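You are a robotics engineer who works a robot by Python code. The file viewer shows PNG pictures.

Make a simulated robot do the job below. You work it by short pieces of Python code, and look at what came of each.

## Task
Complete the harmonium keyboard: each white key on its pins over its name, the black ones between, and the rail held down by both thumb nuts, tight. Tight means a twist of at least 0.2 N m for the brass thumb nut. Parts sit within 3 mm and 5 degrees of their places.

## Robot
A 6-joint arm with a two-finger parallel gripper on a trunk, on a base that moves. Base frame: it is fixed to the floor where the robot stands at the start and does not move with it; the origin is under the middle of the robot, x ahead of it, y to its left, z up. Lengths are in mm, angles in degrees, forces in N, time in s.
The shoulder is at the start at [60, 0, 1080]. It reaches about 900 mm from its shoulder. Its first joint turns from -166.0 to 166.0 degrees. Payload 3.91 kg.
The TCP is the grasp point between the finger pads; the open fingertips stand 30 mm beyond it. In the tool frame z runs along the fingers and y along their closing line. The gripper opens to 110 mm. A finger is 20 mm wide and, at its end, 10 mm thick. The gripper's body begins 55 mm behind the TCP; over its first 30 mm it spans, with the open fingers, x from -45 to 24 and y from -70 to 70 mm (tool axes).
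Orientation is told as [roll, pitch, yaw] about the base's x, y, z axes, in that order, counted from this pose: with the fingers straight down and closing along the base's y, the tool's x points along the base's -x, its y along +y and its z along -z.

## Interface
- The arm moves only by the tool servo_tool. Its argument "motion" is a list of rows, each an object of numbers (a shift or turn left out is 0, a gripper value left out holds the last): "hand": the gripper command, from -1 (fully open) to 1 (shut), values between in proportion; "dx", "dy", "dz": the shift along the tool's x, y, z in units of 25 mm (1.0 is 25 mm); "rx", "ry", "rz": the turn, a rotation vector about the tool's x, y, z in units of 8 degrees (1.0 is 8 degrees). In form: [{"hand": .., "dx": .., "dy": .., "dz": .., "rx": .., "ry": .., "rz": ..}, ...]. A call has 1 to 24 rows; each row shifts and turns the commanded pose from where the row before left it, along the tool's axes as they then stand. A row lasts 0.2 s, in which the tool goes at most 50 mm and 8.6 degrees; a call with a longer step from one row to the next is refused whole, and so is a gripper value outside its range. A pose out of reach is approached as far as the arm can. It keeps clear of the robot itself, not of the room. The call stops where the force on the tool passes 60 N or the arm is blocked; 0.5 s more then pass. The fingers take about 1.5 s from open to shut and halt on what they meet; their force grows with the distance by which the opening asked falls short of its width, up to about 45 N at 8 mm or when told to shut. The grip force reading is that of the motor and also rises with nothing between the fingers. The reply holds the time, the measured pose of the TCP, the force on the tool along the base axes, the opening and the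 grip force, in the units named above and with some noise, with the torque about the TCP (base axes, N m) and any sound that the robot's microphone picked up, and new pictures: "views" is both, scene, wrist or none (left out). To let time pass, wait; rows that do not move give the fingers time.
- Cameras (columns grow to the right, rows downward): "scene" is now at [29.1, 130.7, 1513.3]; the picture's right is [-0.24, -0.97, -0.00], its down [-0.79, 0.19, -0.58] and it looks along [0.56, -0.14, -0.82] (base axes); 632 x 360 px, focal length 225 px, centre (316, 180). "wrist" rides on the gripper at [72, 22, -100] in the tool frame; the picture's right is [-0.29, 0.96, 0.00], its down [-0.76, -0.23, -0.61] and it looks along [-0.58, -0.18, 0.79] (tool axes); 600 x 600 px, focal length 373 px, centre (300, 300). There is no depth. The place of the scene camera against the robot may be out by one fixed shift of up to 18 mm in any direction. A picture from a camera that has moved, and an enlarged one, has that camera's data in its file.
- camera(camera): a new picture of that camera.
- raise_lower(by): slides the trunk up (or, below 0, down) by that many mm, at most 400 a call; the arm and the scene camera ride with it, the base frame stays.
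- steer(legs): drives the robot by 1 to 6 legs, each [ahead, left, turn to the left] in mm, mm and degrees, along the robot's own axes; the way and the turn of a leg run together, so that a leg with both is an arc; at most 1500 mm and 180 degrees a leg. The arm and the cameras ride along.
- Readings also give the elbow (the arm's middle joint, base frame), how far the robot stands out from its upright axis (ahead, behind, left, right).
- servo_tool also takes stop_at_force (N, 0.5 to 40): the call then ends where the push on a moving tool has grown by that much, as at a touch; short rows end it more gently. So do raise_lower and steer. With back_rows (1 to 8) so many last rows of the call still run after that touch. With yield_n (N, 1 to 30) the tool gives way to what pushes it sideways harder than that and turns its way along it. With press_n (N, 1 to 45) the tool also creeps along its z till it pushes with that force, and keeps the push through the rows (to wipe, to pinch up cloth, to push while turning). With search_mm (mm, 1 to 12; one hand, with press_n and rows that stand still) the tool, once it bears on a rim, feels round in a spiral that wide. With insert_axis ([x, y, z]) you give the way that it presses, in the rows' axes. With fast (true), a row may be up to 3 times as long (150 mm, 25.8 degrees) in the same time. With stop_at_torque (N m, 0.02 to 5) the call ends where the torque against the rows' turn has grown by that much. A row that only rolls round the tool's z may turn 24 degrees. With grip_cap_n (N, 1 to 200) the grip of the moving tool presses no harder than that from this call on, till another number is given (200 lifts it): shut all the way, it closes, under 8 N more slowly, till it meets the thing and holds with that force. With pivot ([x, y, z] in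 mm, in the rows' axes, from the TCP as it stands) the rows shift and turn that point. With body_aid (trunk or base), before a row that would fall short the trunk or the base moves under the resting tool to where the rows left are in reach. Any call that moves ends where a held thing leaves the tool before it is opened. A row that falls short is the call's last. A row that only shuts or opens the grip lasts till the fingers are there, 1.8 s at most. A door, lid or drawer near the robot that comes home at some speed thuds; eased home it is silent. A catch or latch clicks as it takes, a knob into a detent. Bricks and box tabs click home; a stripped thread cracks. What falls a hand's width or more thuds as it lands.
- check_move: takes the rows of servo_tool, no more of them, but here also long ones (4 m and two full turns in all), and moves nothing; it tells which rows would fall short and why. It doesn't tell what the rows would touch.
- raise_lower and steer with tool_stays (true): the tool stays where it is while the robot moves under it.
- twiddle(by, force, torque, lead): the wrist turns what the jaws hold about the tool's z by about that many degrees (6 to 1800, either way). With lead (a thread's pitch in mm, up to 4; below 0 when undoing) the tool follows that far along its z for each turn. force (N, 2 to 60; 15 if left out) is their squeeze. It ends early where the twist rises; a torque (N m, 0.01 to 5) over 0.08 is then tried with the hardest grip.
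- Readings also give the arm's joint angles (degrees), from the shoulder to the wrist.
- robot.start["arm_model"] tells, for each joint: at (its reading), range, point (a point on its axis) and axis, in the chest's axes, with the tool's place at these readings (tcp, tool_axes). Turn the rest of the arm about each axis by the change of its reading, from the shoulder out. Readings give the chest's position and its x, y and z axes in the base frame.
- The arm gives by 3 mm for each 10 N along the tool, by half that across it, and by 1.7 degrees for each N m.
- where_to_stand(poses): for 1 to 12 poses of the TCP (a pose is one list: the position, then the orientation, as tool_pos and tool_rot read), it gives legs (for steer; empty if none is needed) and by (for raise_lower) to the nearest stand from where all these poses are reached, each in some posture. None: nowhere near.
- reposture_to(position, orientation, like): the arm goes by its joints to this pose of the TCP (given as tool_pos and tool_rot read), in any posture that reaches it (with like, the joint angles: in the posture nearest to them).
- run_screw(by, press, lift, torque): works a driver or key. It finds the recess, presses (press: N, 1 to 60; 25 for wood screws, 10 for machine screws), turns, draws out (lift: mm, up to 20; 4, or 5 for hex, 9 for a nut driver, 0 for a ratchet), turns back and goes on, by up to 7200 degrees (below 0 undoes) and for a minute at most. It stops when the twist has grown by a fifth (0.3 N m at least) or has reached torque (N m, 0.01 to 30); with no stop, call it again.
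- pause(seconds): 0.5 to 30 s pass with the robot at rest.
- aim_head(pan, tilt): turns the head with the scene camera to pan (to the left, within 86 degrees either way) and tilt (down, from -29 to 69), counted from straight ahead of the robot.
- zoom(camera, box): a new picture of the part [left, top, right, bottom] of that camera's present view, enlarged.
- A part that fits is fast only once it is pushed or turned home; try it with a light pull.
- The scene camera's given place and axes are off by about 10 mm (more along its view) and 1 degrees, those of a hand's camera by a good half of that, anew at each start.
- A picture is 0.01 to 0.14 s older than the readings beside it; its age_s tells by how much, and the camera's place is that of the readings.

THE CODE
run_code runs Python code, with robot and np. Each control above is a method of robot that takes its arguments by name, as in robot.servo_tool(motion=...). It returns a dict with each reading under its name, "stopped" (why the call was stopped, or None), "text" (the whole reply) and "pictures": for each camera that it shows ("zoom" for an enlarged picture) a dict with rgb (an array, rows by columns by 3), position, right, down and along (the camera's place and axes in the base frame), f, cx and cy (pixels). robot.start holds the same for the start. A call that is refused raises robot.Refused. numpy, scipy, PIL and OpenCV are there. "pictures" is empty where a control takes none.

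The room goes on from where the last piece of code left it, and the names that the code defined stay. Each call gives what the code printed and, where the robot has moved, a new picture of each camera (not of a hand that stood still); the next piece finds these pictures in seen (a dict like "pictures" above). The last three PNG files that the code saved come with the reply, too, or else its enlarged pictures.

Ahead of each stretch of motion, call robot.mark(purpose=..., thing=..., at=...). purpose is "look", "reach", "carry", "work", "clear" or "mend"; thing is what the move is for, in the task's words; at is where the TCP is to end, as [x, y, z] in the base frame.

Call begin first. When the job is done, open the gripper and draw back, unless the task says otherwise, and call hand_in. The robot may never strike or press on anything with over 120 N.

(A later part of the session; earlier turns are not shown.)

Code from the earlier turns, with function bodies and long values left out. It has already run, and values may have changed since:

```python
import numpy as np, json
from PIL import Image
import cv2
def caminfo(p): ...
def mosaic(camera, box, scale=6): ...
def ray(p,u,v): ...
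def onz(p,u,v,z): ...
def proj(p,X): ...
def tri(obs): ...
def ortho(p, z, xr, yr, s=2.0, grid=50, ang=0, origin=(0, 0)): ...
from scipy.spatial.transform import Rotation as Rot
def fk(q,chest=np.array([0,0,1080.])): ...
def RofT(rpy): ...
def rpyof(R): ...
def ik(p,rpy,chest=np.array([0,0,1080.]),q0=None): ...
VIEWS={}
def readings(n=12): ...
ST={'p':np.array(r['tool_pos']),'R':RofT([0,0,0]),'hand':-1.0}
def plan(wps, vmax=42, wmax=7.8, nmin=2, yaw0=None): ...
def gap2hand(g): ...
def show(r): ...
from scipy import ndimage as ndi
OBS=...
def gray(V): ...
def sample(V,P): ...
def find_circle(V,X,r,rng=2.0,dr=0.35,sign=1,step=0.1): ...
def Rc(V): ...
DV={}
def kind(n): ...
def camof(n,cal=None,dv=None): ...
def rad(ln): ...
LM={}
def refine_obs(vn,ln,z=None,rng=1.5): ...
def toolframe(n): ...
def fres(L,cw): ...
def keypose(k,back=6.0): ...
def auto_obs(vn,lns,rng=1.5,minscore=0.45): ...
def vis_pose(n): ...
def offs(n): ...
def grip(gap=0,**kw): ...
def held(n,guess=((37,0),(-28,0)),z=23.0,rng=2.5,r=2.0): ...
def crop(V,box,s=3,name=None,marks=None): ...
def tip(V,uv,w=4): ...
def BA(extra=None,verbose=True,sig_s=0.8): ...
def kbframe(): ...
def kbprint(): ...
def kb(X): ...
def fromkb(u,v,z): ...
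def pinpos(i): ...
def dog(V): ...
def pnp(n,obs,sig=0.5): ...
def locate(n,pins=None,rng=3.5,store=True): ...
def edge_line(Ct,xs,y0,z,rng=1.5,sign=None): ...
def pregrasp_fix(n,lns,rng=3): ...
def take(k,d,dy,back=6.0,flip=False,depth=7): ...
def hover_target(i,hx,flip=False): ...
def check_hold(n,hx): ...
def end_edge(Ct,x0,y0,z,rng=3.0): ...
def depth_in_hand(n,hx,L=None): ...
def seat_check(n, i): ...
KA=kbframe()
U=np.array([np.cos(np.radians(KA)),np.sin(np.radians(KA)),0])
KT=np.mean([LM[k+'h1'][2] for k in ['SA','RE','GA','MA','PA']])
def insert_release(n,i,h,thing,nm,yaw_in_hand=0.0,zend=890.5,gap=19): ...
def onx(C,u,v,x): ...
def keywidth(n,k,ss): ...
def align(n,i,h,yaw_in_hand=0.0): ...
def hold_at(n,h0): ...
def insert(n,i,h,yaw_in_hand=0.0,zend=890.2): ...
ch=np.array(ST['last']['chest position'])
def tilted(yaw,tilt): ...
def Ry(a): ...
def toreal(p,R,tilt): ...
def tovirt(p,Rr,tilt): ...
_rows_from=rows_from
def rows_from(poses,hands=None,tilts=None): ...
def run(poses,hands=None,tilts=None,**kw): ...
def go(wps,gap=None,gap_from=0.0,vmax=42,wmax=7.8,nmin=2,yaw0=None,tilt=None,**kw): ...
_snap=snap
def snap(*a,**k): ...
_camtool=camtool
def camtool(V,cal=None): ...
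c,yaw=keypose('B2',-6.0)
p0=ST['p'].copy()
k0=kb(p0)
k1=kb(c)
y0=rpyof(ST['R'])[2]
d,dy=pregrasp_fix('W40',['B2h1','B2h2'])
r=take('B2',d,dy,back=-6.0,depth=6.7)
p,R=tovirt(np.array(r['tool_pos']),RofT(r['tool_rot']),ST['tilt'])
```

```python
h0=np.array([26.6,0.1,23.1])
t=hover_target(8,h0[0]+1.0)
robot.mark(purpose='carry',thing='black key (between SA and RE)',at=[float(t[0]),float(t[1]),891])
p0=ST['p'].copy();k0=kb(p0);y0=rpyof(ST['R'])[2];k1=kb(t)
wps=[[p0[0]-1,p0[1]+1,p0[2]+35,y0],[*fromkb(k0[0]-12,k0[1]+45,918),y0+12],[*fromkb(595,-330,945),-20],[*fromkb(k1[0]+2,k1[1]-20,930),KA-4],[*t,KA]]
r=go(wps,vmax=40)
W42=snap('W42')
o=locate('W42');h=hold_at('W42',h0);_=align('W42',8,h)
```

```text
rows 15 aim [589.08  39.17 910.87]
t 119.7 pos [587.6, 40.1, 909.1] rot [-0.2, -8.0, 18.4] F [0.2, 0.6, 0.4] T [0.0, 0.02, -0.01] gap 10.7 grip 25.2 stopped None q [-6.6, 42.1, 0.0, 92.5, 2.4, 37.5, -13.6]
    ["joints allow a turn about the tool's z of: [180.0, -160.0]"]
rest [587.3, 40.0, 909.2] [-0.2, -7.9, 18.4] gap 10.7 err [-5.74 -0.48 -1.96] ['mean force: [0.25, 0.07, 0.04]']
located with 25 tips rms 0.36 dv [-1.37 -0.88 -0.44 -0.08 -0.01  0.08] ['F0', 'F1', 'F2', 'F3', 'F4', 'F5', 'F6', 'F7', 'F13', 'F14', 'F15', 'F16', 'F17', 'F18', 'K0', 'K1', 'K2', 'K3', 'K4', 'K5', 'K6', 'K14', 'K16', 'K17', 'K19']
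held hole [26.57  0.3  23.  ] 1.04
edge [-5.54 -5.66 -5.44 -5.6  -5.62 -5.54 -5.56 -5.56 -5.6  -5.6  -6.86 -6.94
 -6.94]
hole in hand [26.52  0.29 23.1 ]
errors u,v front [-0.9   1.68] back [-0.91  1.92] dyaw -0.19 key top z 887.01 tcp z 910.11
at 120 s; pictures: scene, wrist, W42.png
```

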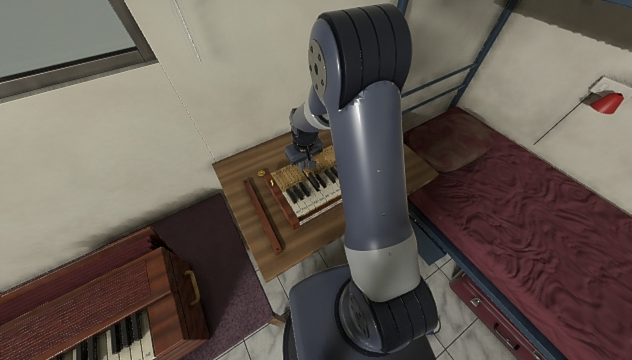

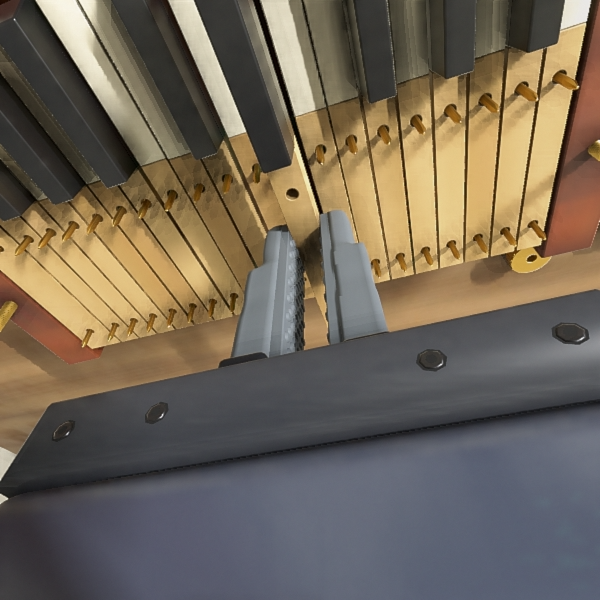

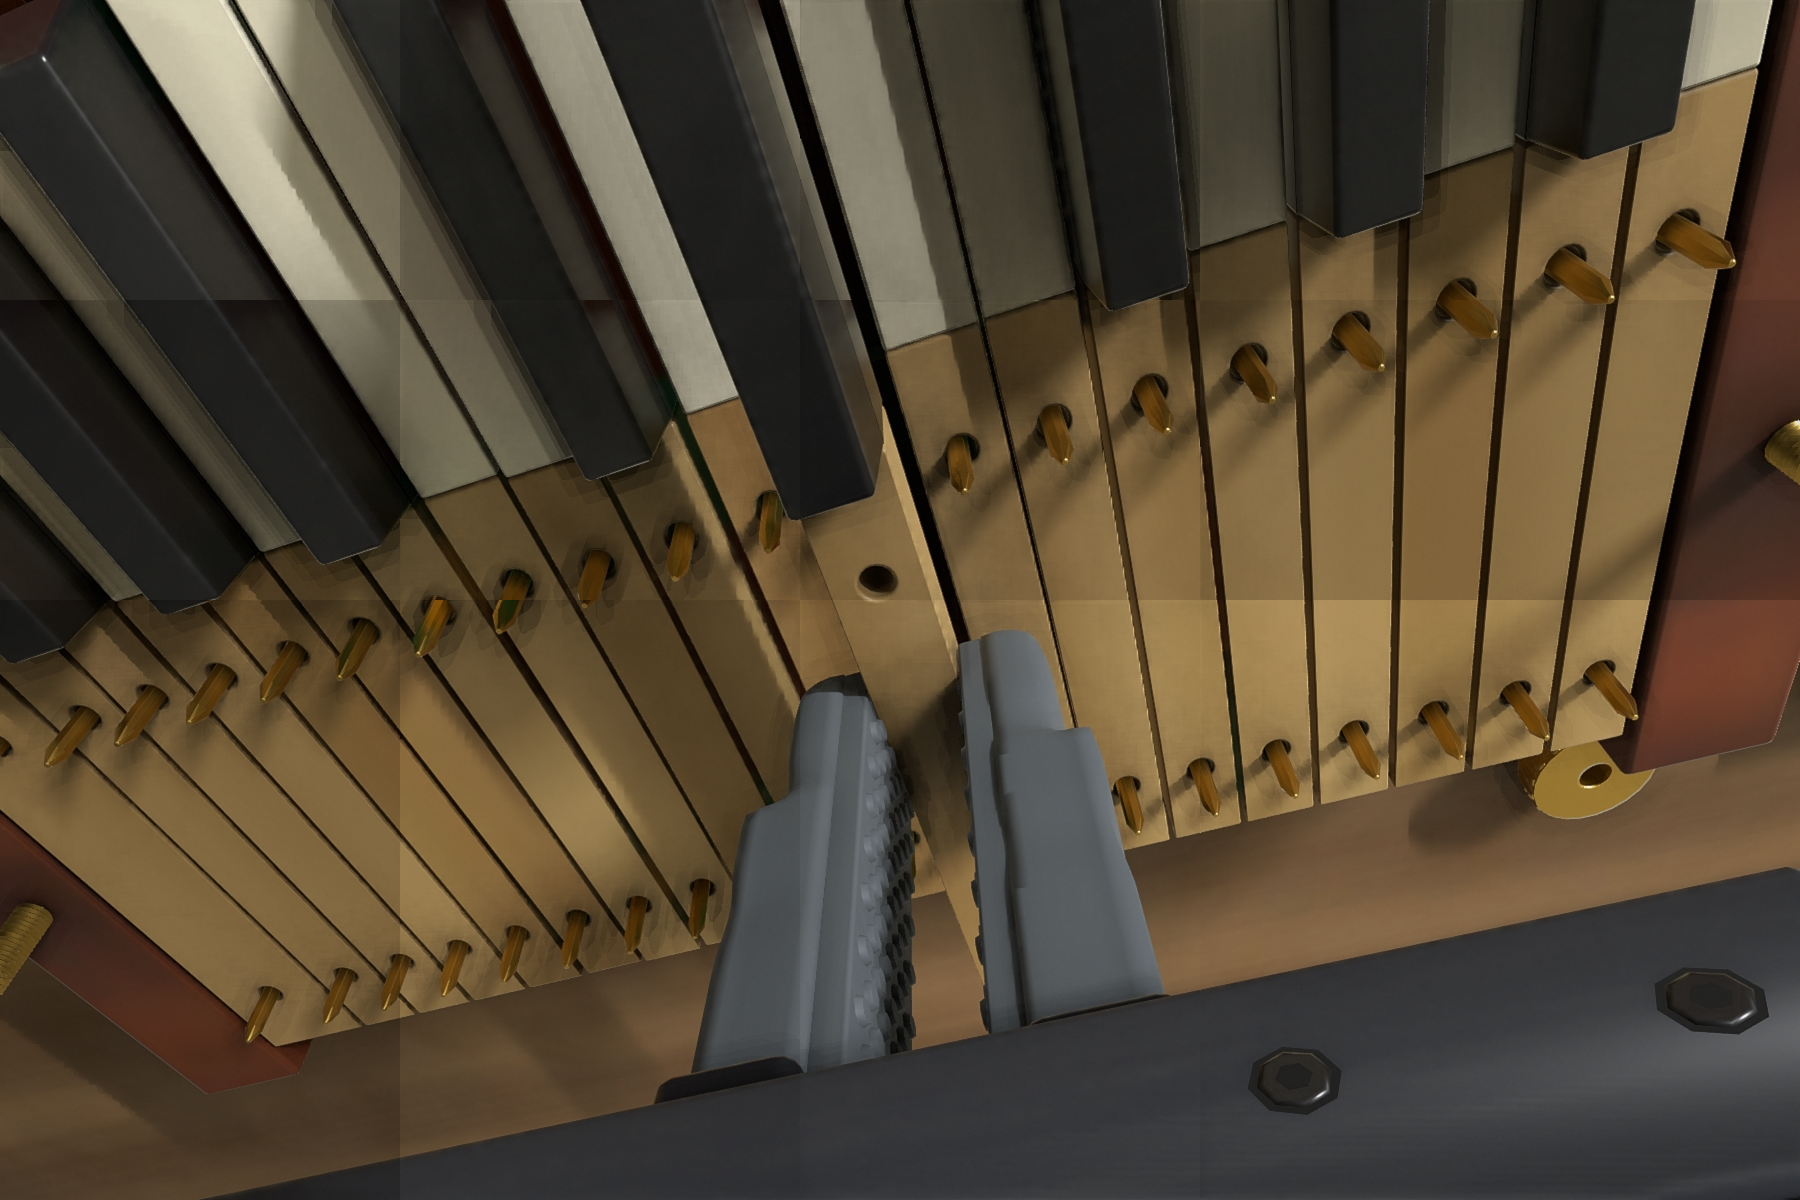

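```python
h=h-[0.6,0.5,0]
insert_release('W42',8,h,'black key (between SA and RE)','W43',zend=891.6)
```

```text
errors u,v front [-0.3   1.19] back [-0.31  1.42] dyaw -0.19 key top z 887.01 tcp z 910.11
rows 7 aim [590.24  38.22 891.31]
t 122.1 pos [588.0, 38.0, 891.7] rot [0.0, -7.7, 18.1] F [-0.9, 0.3, -0.1] T [-0.03, 0.03, 0.02] gap 10.7 grip 24.8 stopped None q [-6.4, 44.6, 0.0, 92.3, 2.8, 35.4, -13.8]
    ["joints allow a turn about the tool's z of: [180.0, -160.0]"]
t 123.3 pos [588.6, 37.2, 890.6] rot [0.0, -7.6, 18.1] F [0.1, 0.4, 0.6] T [0.06, -0.01, 0.01] gap 18.6 grip 0.0 stopped None q [-6.3, 44.7, 0.0, 92.2, 2.7, 35.5, -13.9]
    ['mean force: [-0.27, -0.05, -0.06]', "joints allow a turn about the tool's z of: [180.0, -160.0]"]
located with 27 tips rms 0.64 dv [-0.45 -0.39  0.94 -0.03 -0.07  0.05] ['F1', 'F2', 'F3', 'F4', 'F5', 'F6', 'F7', 'F8', 'F9', 'F10', 'F11', 'F12', 'F13', 'F14', 'F15', 'F16', 'F17', 'K0', 'K1', 'K2', 'K3', 'K4', 'K5', 'K8', 'K9', 'K16', 'K19']
vis [ 575.03 -148.42  891.14] [-0.03  0.13 18.15] cmd [ 576.67 -148.67  891.6 ]
at 123 s; pictures: scene, wrist, W43.png
```

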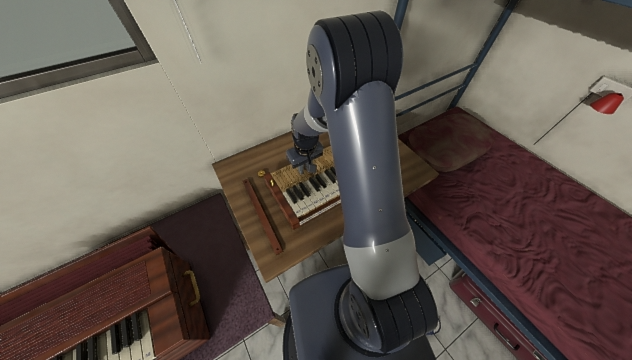

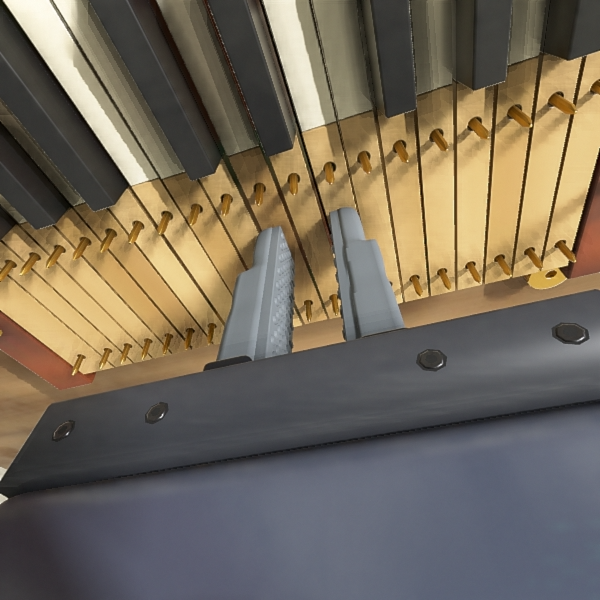

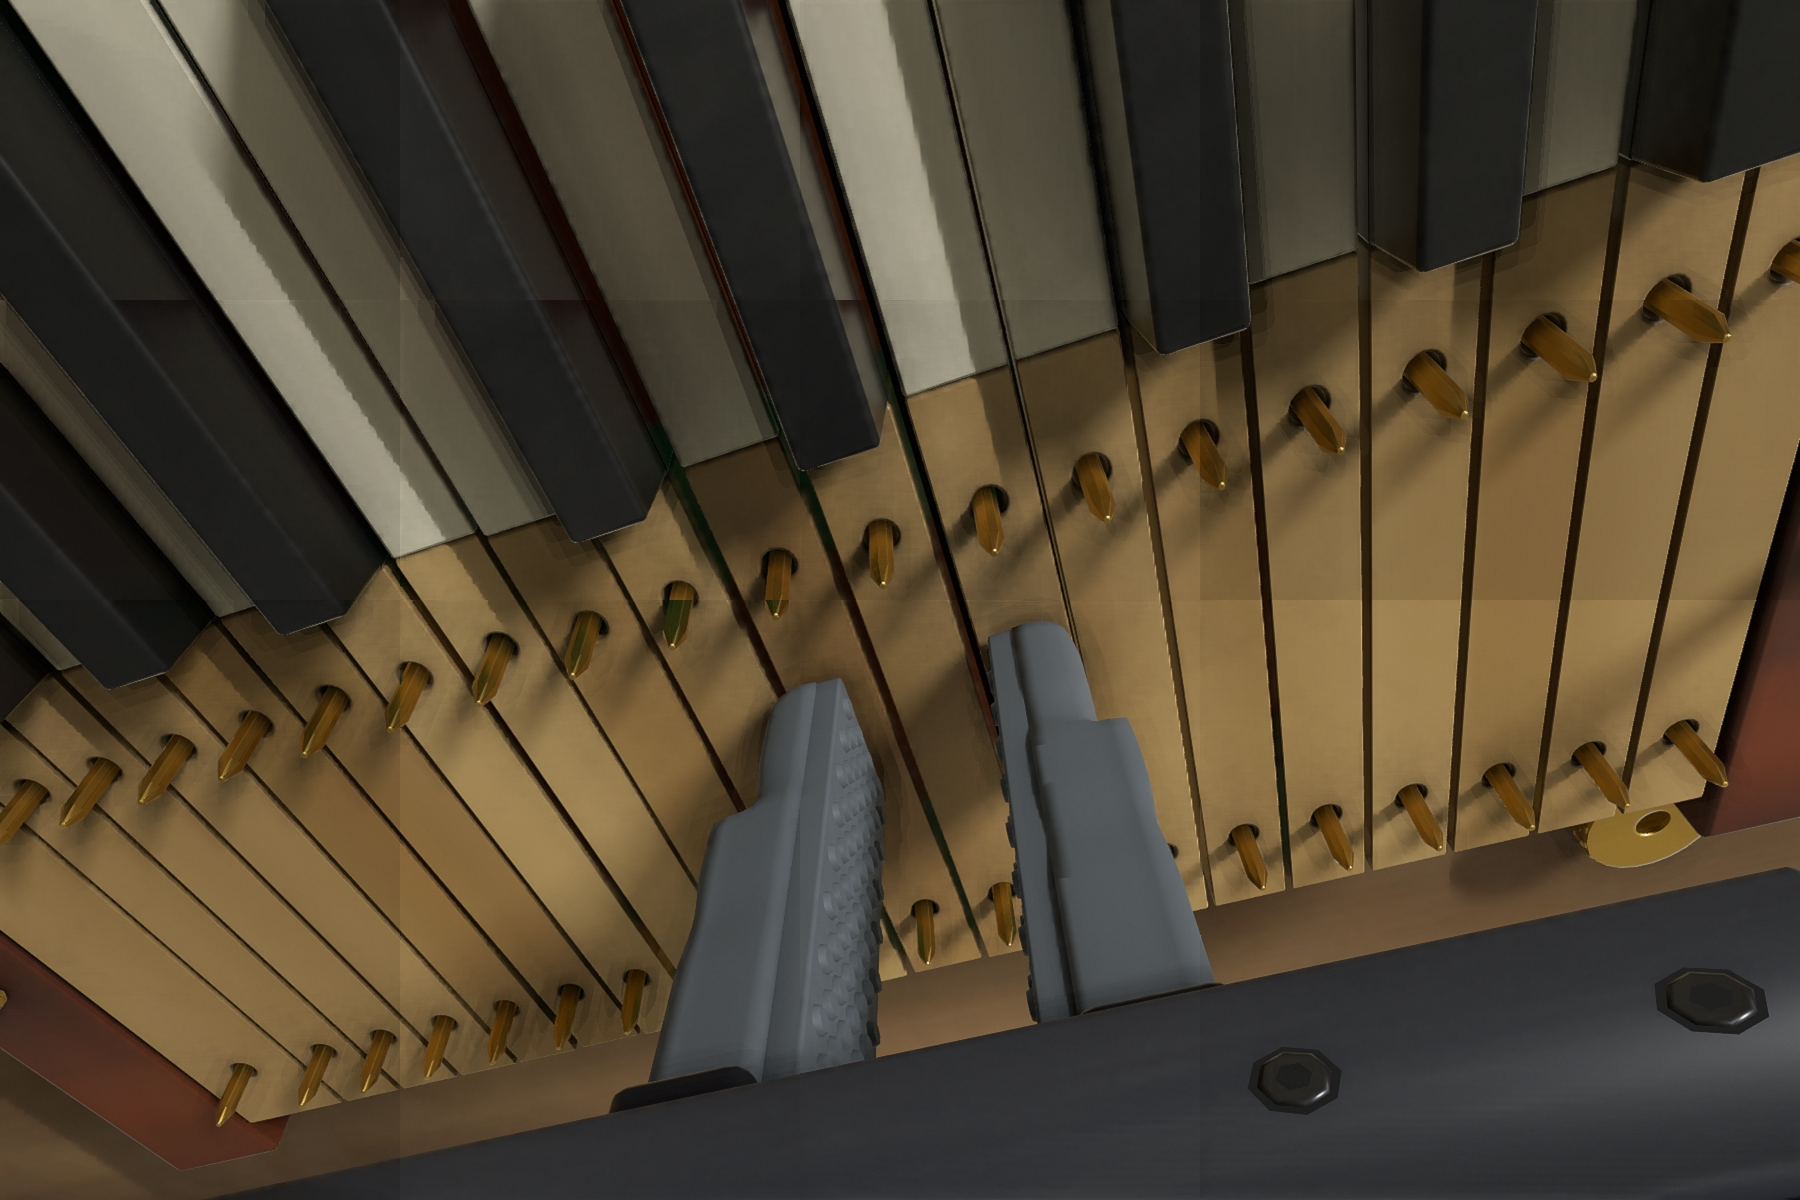

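```python
ims=[];obs=[]
for n,uv in [('W11',(1778,148)),('W18',(114,912)),('W22',(177,893)),('W23',(113,993)),('W26',(323,853)),('W27',(257,949)),('W34b',(405,853)),('W35',(351,928))]:
    obs.append((camof(n),*uv))
X,e=tri(obs);print('stud R top',kb(X).round(2),e)
for it in range(2):
    o2=[]
    for C,_,_ in obs:
        Y,s=find_circle(C,X,1.8,rng=0.8,dr=0.25,sign=-1); Y2,s2=find_circle(C,X,1.8,rng=0.8,dr=0.25,sign=1)
        o2.append((C,*proj(C,X)))
SR=X.copy()
for n in ['W11','W26','W27','W35']:
    C=camof(n);u=proj(C,X);a=np.linspace(0,6.28,16,endpoint=False)
    ring=[proj(C,X+[r*np.cos(t),r*np.sin(t),dz]) for t in a for r,dz in[(3,-1.2)]]
    l=int(min(u[0]-60,1680));t=int(u[1]-60)
    ims.append(crop(VIEWS[n],(l,t,l+120,t+120),4,marks=[u]+ring))
Image.fromarray(np.hstack(ims)).save('c.png')
# rail edges
for n,pts in [('W28',[(949,0),(1120,690),(1125,0),(1289,968)]),('W29',[(951,0),(1197,990),(1206,0),(1338,958)])]:
    if n=='W29':
        p,R=vis_pose(n)
    print(n,[kb(onz(camof(n),*uv,KT)).round(1) for uv in pts])
S44=mosaic('scene',[232,150,336,262]);VIEWS['S44']=S44
Image.fromarray(cv2.resize(S44['rgb'],None,fx=1.6,fy=1.6,interpolation=cv2.INTER_CUBIC)).save('s.png')
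```

```text
stud R top [ 580.18 -316.39  884.27] [0.31, 0.47, 0.13, 0.17, 0.07, 0.3, 0.25, 0.14]
W28 [array([428.8,  45. , 811.8]), array([535. ,  41. , 811.8]), array([437.2,  66.6, 811.8]), array([615.7,  59.2, 811.8])]
W29 [array([432.1,  44.1, 811.8]), array([557.6,  39.8, 811.8]), array([440.3,  65.1, 811.8]), array([558.5,  60.8, 811.8])]
at 123 s; pictures: c.png, s.png
```

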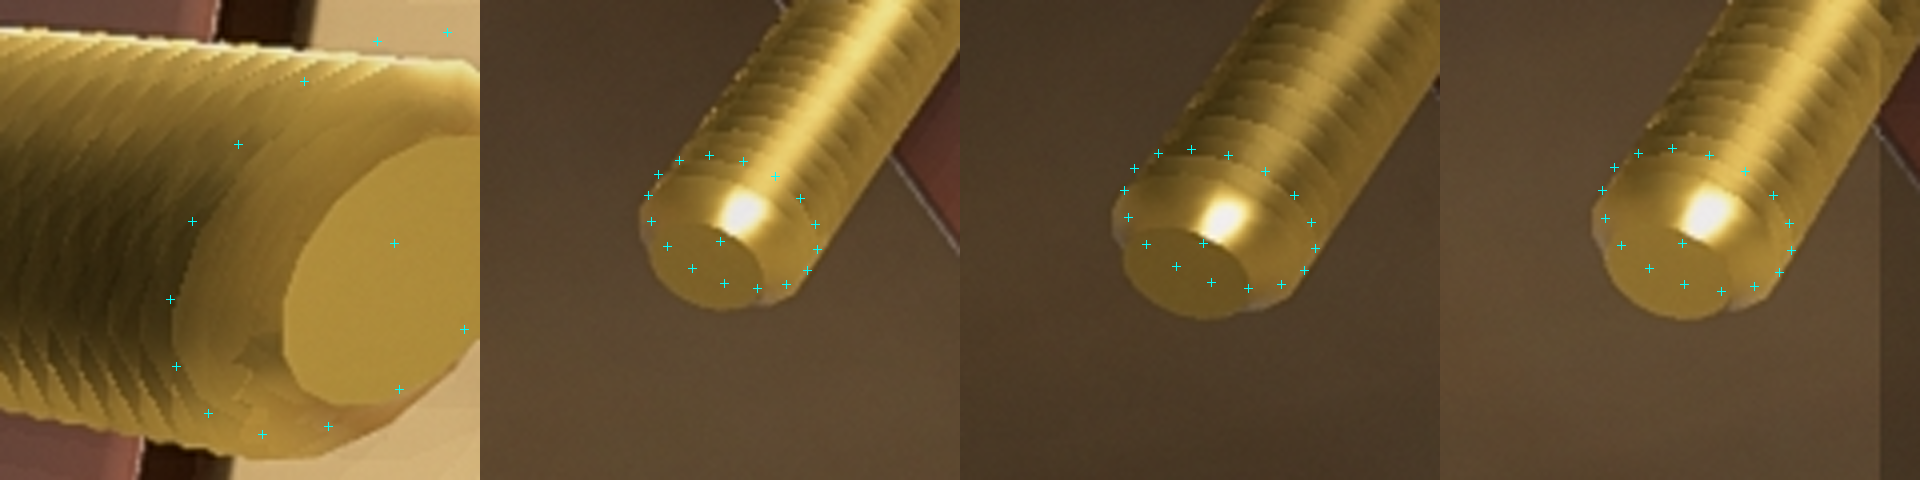

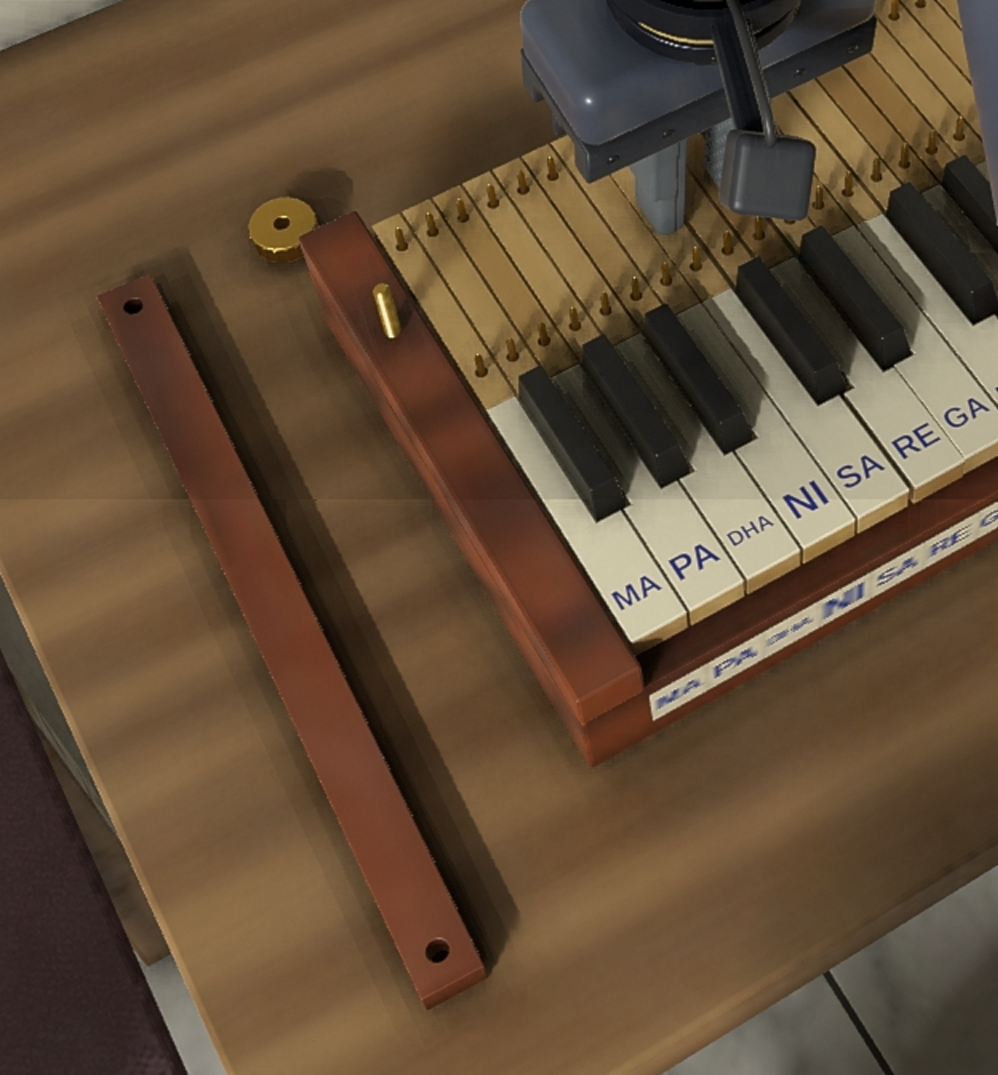

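```python
obs=[]
for n,c_ in [('W11',(390,272)),('W26',(226,268)),('W27',(226,275)),('W35',(228,274))]:
    C=camof(n);u=proj(C,SR);l=int(min(u[0]-60,1680));t=int(u[1]-60)
    obs.append((C,l+c_[0]/4,t+c_[1]/4))
SR,e=tri(obs);print('stud R top',kb(SR).round(2),e)
print('pins 0,19',kb(LM['F0']).round(2),kb(LM['K0']).round(2),kb(LM['F19']).round(2),kb(LM['K19']).round(2))
vc=kb(LM['F0'])[1]+12.571/2-132; print('centre v',vc)
# left stud from its foot and flanks in wrist views
def stud_overlay(n,P,box,s=4):
    C=camof(n);a=np.linspace(0,6.28,16,endpoint=False)
    m=[proj(C,[P[0]+3*np.cos(t),P[1]+3*np.sin(t),z]) for t in a for z in (859.5,P[2]-2)]
    return crop(VIEWS[n],box,s,marks=m)
SL=fromkb(kb(SR)[0],2*vc-kb(SR)[1],SR[2]);print('stud L',kb(SL),np.linalg.norm(SL-SR))
a=stud_overlay('W8',SL,(1650,350,1800,500));b=stud_overlay('W5',SL,(0,1010,150,1160));c_=stud_overlay('W27',SR,(220,815,370,965))
Image.fromarray(np.hstack([a,b,c_])).save('c.png')
for z in [809,810,811,812,813]:
    C=camof('M1');A=onz(C,*OBS['M1']['Rf'],z);B=onz(C,*OBS['M1']['Rb'],z);print(z,np.linalg.norm(A-B).round(2),kb(A).round(1),kb(B).round(1))
C=camof('M1');print([(r,round(find_circle(C,onz(C,*OBS['M1']['Rf'],812),r,dr=0.5)[1],2)) for r in [3.0,3.2,3.4,3.6,3.8,4.0]])
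# rail edge seen from the right (W5, camera on its left) and from W28
C=camof('W5')
for z in [809,812]: print(z,[kb(onz(C,*uv,z)).round(1) for uv in [(171,0),(600,850),(362,0),(665,715)]])
```

```text
stud R top [ 580.56 -316.85  885.18] [0.14, 0.03, 0.07, 0.06]
pins 0,19 [548.24 -45.83 869.66] [613.27 -45.86 869.66] [ 548.1  -292.32  869.64] [ 613.17 -292.52  869.67]
centre v -171.5483065388493
stud L [580.56000576 -26.24212607 885.17546408] 290.6123609425917
809 291.24 [387.9  57.5 809. ] [679.   46.9 809. ]
810 290.82 [387.5  57.5 810. ] [678.2  46.9 810. ]
811 290.4 [387.2  57.5 811. ] [677.4  46.9 811. ]
812 289.98 [386.8  57.5 812. ] [676.6  47.  812. ]
813 289.56 [386.4  57.6 813. ] [675.8  47.  813. ]
[(3.0, 0.83), (3.2, 0.89), (3.4, 0.99), (3.6, 1.03), (3.8, 0.99), (4.0, 0.88)]
809 [array([473.2,  41.9, 809. ]), array([599. ,  36.6, 809. ]), array([479.6,  63.5, 809. ]), array([576.6,  59.5, 809. ])]
812 [array([473.7,  43.4, 812. ]), array([597.3,  38.2, 812. ]), array([480. ,  64.6, 812. ]), array([575.3,  60.6, 812. ])]
at 123 s; pictures: c.png
```

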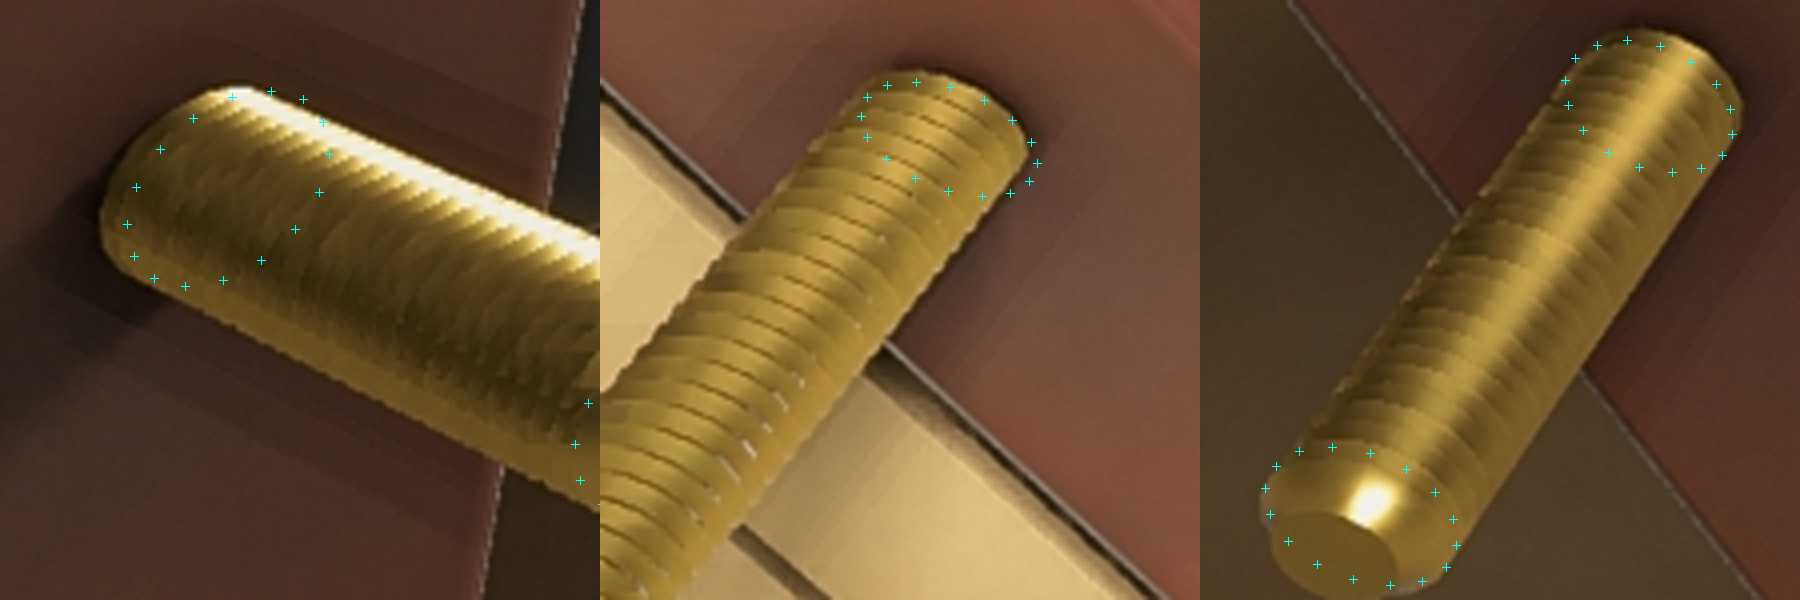

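```python
SL=fromkb(kb(SR)[0]+0.15,kb(SR)[1]+290.1,SR[2])
C=camof('M1');RT=811.8
LM['Rf']=onz(C,*OBS['M1']['Rf'],RT);LM['Rb']=onz(C,*OBS['M1']['Rb'],RT)
rc=(LM['Rf']+LM['Rb'])/2;u=LM['Rb']-LM['Rf'];ryaw=np.degrees(np.arctan2(u[1],u[0]));print(rc,ryaw,kb(rc))
robot.mark(purpose='reach',thing='rail',at=[float(rc[0]),float(rc[1]),float(RT+23)])
p0=ST['p'].copy();k0=kb(p0);k1=kb(rc);y0=rpyof(ST['R'])[2]
r=go([[*fromkb(k0[0],k0[1]+4,p0[2]+28),y0],[*fromkb(555,-60,950),17],[rc[0],rc[1],946,ryaw]],gap=38,gap_from=0.25,tilt=0)
W45=snap('W45')
o=locate('W45')
def rad(ln): return 2.8 if ln[0]=='N' else (3.65 if ln in('Rf','Rb') else 2.0)
C=camof('W45');Y,s=find_circle(C,LM['Rb'],3.65,rng=3);print('Rb',kb(Y).round(2),s,kb(LM['Rb']).round(2),proj(C,Y))
d,dy=offs('W45')
```

```text
[488.6527686  216.26270137 811.8       ] 16.17628581734333 [531.80960031  52.24589238 811.8       ]
rows 8 aim [488.65 216.26 946.  ]
t 125.9 pos [489.5, 216.0, 944.7] rot [-0.1, 0.0, 16.2] F [-0.5, 0.2, -0.5] T [-0.01, 0.0, -0.06] gap 37.6 grip 0.1 stopped None q [-32.7, 37.1, 0.0, 92.7, -0.1, 50.1, 16.6]
    ["joints allow a turn about the tool's z of: [150.0, -190.0]"]
rest [489.4, 216.0, 944.6] [-0.1, 0.0, 16.2] gap 37.6 err [ 0.75 -0.26 -1.4 ] ['mean force: [-0.19, -0.25, 0.23]']
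located with 12 tips rms 0.48 dv [-1.34  0.34 -0.06  0.09 -0.57  0.01] ['F0', 'F1', 'F2', 'F3', 'F4', 'F5', 'F7', 'K7', 'K9', 'K10', 'K11', 'K12']
Rb [678.51  46.75 811.8 ] 1.01460599899292 [676.75  46.97 811.8 ] [1067.70117788  977.50030993]
cmd-vis [0.93 0.47 1.53] -0.06
at 126 s; pictures: scene, wrist, W45.png
```

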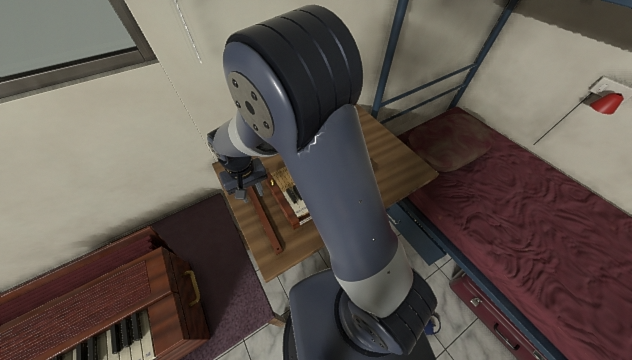

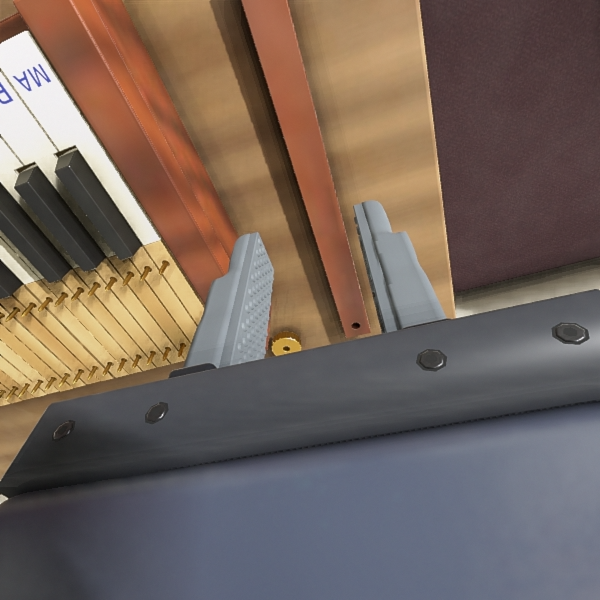

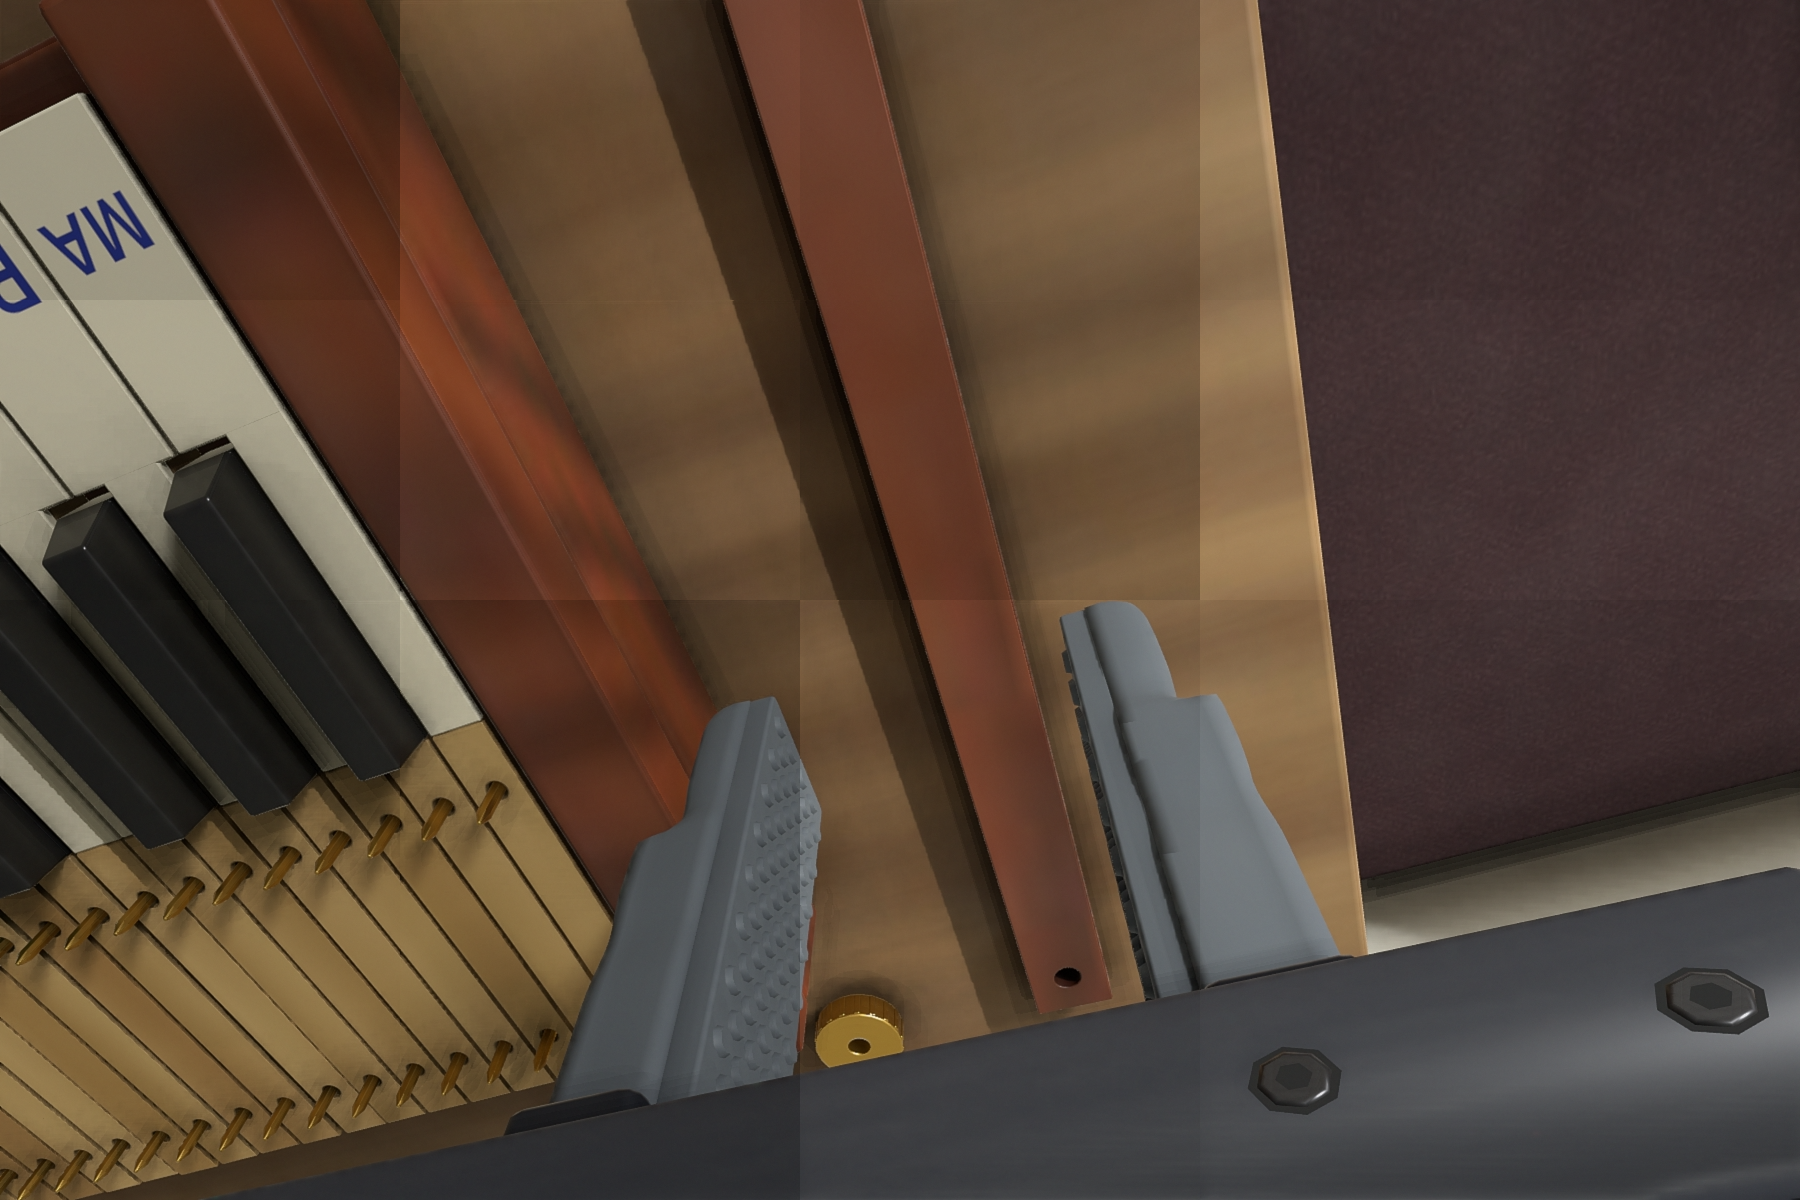

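```python
OBS.pop('W45');DV.pop('W45')
C=camof('W45');Y,s=find_circle(C,LM['Rb'],3.65,rng=3);print('Rb',kb(Y).round(2),s);d,dy=offs('W45')
t=np.array([rc[0]+0.5,rc[1]+0.2,RT+23.0])
poses=plan([[*t,ryaw]],vmax=30,nmin=3);hands=[ST['hand']]*len(poses)
poses+= [poses[-1]]*2;hands+=[ST['hand'],1.0]
r=run(poses,hands,grip_cap_n=40)
W46=snap('W46')
def rail_edges(n,z=23.0,xs=np.r_[np.arange(-46,-16,4),np.arange(14,72,4)]):
    Ct=camtool(VIEWS[n]);out=[]
    for y0 in (-10.7,10.7):
        ys=np.arange(y0-2,y0+2,0.02);row=[]
        for x in xs:
            P=np.stack([np.add.outer(0*ys,np.linspace(-1.5,1.5,9))+x,np.add.outer(ys,np.zeros(9)),np.full((len(ys),9),z)],-1)
            uv=proj(Ct,P)-0.5
            g=np.stack([ndi.map_coordinates(Ct['rgb'][...,c].astype(np.float32),[uv[...,1],uv[...,0]],order=1).mean(1) for c in range(3)],1)
            dd=np.linalg.norm(ndi.gaussian_filter1d(g,6,order=1,axis=0),axis=1);row.append(ys[np.argmax(dd)])
        out.append(row)
    print('x',xs);print(np.round(out,2));return xs,np.array(out)
_=rail_edges('W46')
```

```text
Rb [675.36  46.58 811.8 ] 1.0059629678726196
cmd-vis [0.64 0.98 2.22] -0.06
rows 8 aim [489.15 216.46 834.8 ]
t 128.7 pos [489.8, 216.7, 832.3] rot [-0.2, 0.1, 16.2] F [0.0, 0.8, -0.4] T [0.02, -0.03, -0.01] gap 20.9 grip 34.3 stopped None q [-32.9, 51.4, 0.0, 93.3, -0.3, 35.4, 16.9]
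    ['mean force: [0.24, 0.15, -0.1]', "joints allow a turn about the tool's z of: [150.0, -190.0]"]
rest [490.1, 216.8, 832.4] [-0.2, 0.0, 16.2] gap 21.1 err [ 0.95  0.34 -2.4 ] ['mean force: [0.06, 0.42, -0.22]']
x [-46 -42 -38 -34 -30 -26 -22 -18  14  18  22  26  30  34  38  42  46  50
  54  58  62  66  70]
[[-11.36 -11.34 -11.36 -11.34 -11.34 -11.34 -11.32 -11.3  -11.24 -11.22
  -11.2  -11.18 -11.2  -11.18 -11.16 -11.16 -11.14 -11.14 -11.12 -11.1
  -11.12 -11.08 -11.08]
 [ 10.22  10.48  10.72  10.98  11.26  11.62  12.2   12.52  11.36  11.46
   11.5   11.5   11.5   11.48  11.44  11.4   11.42  11.44  11.46  11.46
   11.46  11.54  11.54]]
at 129 s; pictures: scene, wrist, W46.png
```

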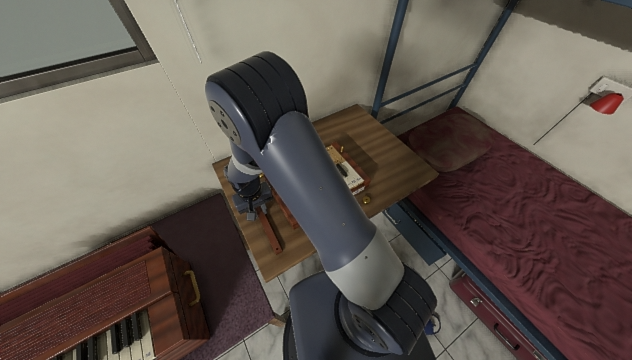

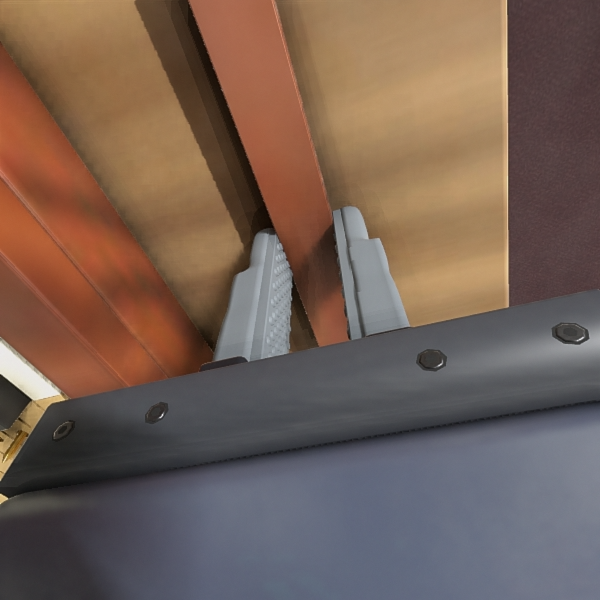

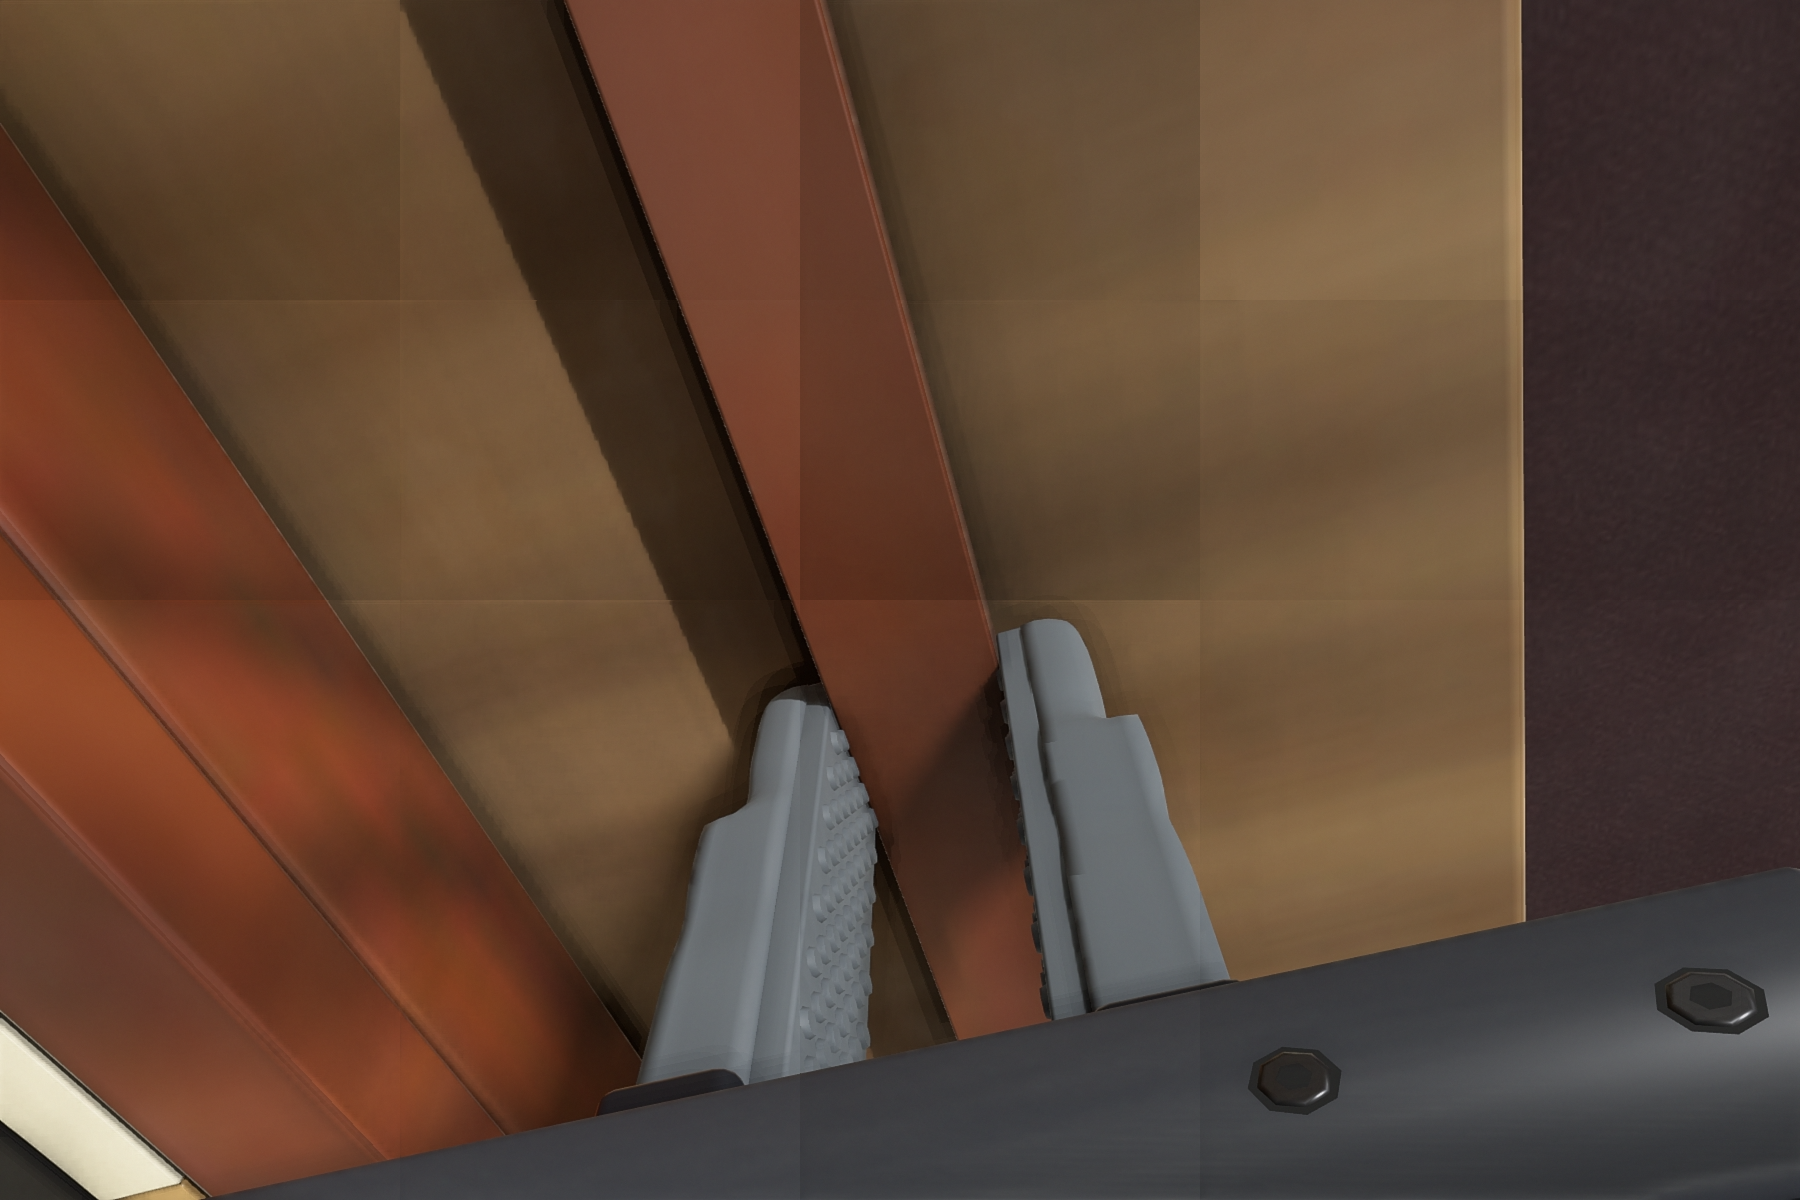

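```python
t=(SL+SR)/2;t[2]=923.5; t=t+U*0.8
robot.mark(purpose='carry',thing='rail',at=[float(t[0]),float(t[1]),891])
p0=ST['p'].copy();k0=kb(p0);y0=rpyof(ST['R'])[2];k1=kb(t)
wps=[[p0[0],p0[1],p0[2]+60,y0],[*fromkb(k0[0]+3,k0[1]-10,936),y0-5],[*fromkb(558,-65,952),-28],[*fromkb(k1[0]-2,k1[1]+10,942),KA-90+4],[*t,KA-90]]
r=go(wps,vmax=34,wmax=7)
W47=snap('W47')
o=locate('W47');xs,E=rail_edges('W47',20.5)
S47=mosaic('scene',[250,140,354,200]);VIEWS['S47']=S47
Image.fromarray(cv2.resize(S47['rgb'],None,fx=2.4,fy=2.4,interpolation=cv2.INTER_CUBIC)).save('s.png')
```

```text
rows 17 aim [605.99  19.05 923.5 ]
t 133.7 pos [604.9, 18.4, 922.1] rot [0.1, 0.1, -71.6] F [0.2, -0.7, -1.0] T [-0.01, 0.03, -0.01] gap 21.1 grip 40.3 stopped None q [-4.6, 45.1, 0.0, 82.8, 0.1, 52.1, 76.2]
    ["joints allow a turn about the tool's z of: [90.0, -250.0]"]
rest [604.9, 18.4, 922.2] [0.1, 0.1, -71.6] gap 21.1 err [-1.09 -0.65 -1.3 ] ['mean force: [-0.06, -0.11, -0.6]']
located with 12 tips rms 0.44 dv [-0.88 -0.17 -0.42 -0.11  0.03  0.12] ['F4', 'F5', 'F6', 'F7', 'F8', 'F9', 'F10', 'F16', 'K5', 'K7', 'K8', 'K9']
x [-46 -42 -38 -34 -30 -26 -22 -18  14  18  22  26  30  34  38  42  46  50
  54  58  62  66  70]
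[[-10.68 -10.66 -10.66 -10.62 -10.64 -10.6  -10.62 -10.62 -10.58 -10.56
  -10.52 -10.46 -10.48 -10.5  -10.52 -10.68 -10.5  -10.5  -10.5  -10.5
  -10.46 -10.48 -10.44]
 [ 11.24  11.48  11.7   11.94  12.16  12.42  12.56  12.3   11.04  11.66
   11.06  11.08  11.08  11.08  11.1   11.1   11.72  11.12  11.12  11.14
   11.14  11.14  11.16]]
at 134 s; pictures: scene, wrist, W47.png, s.png
```

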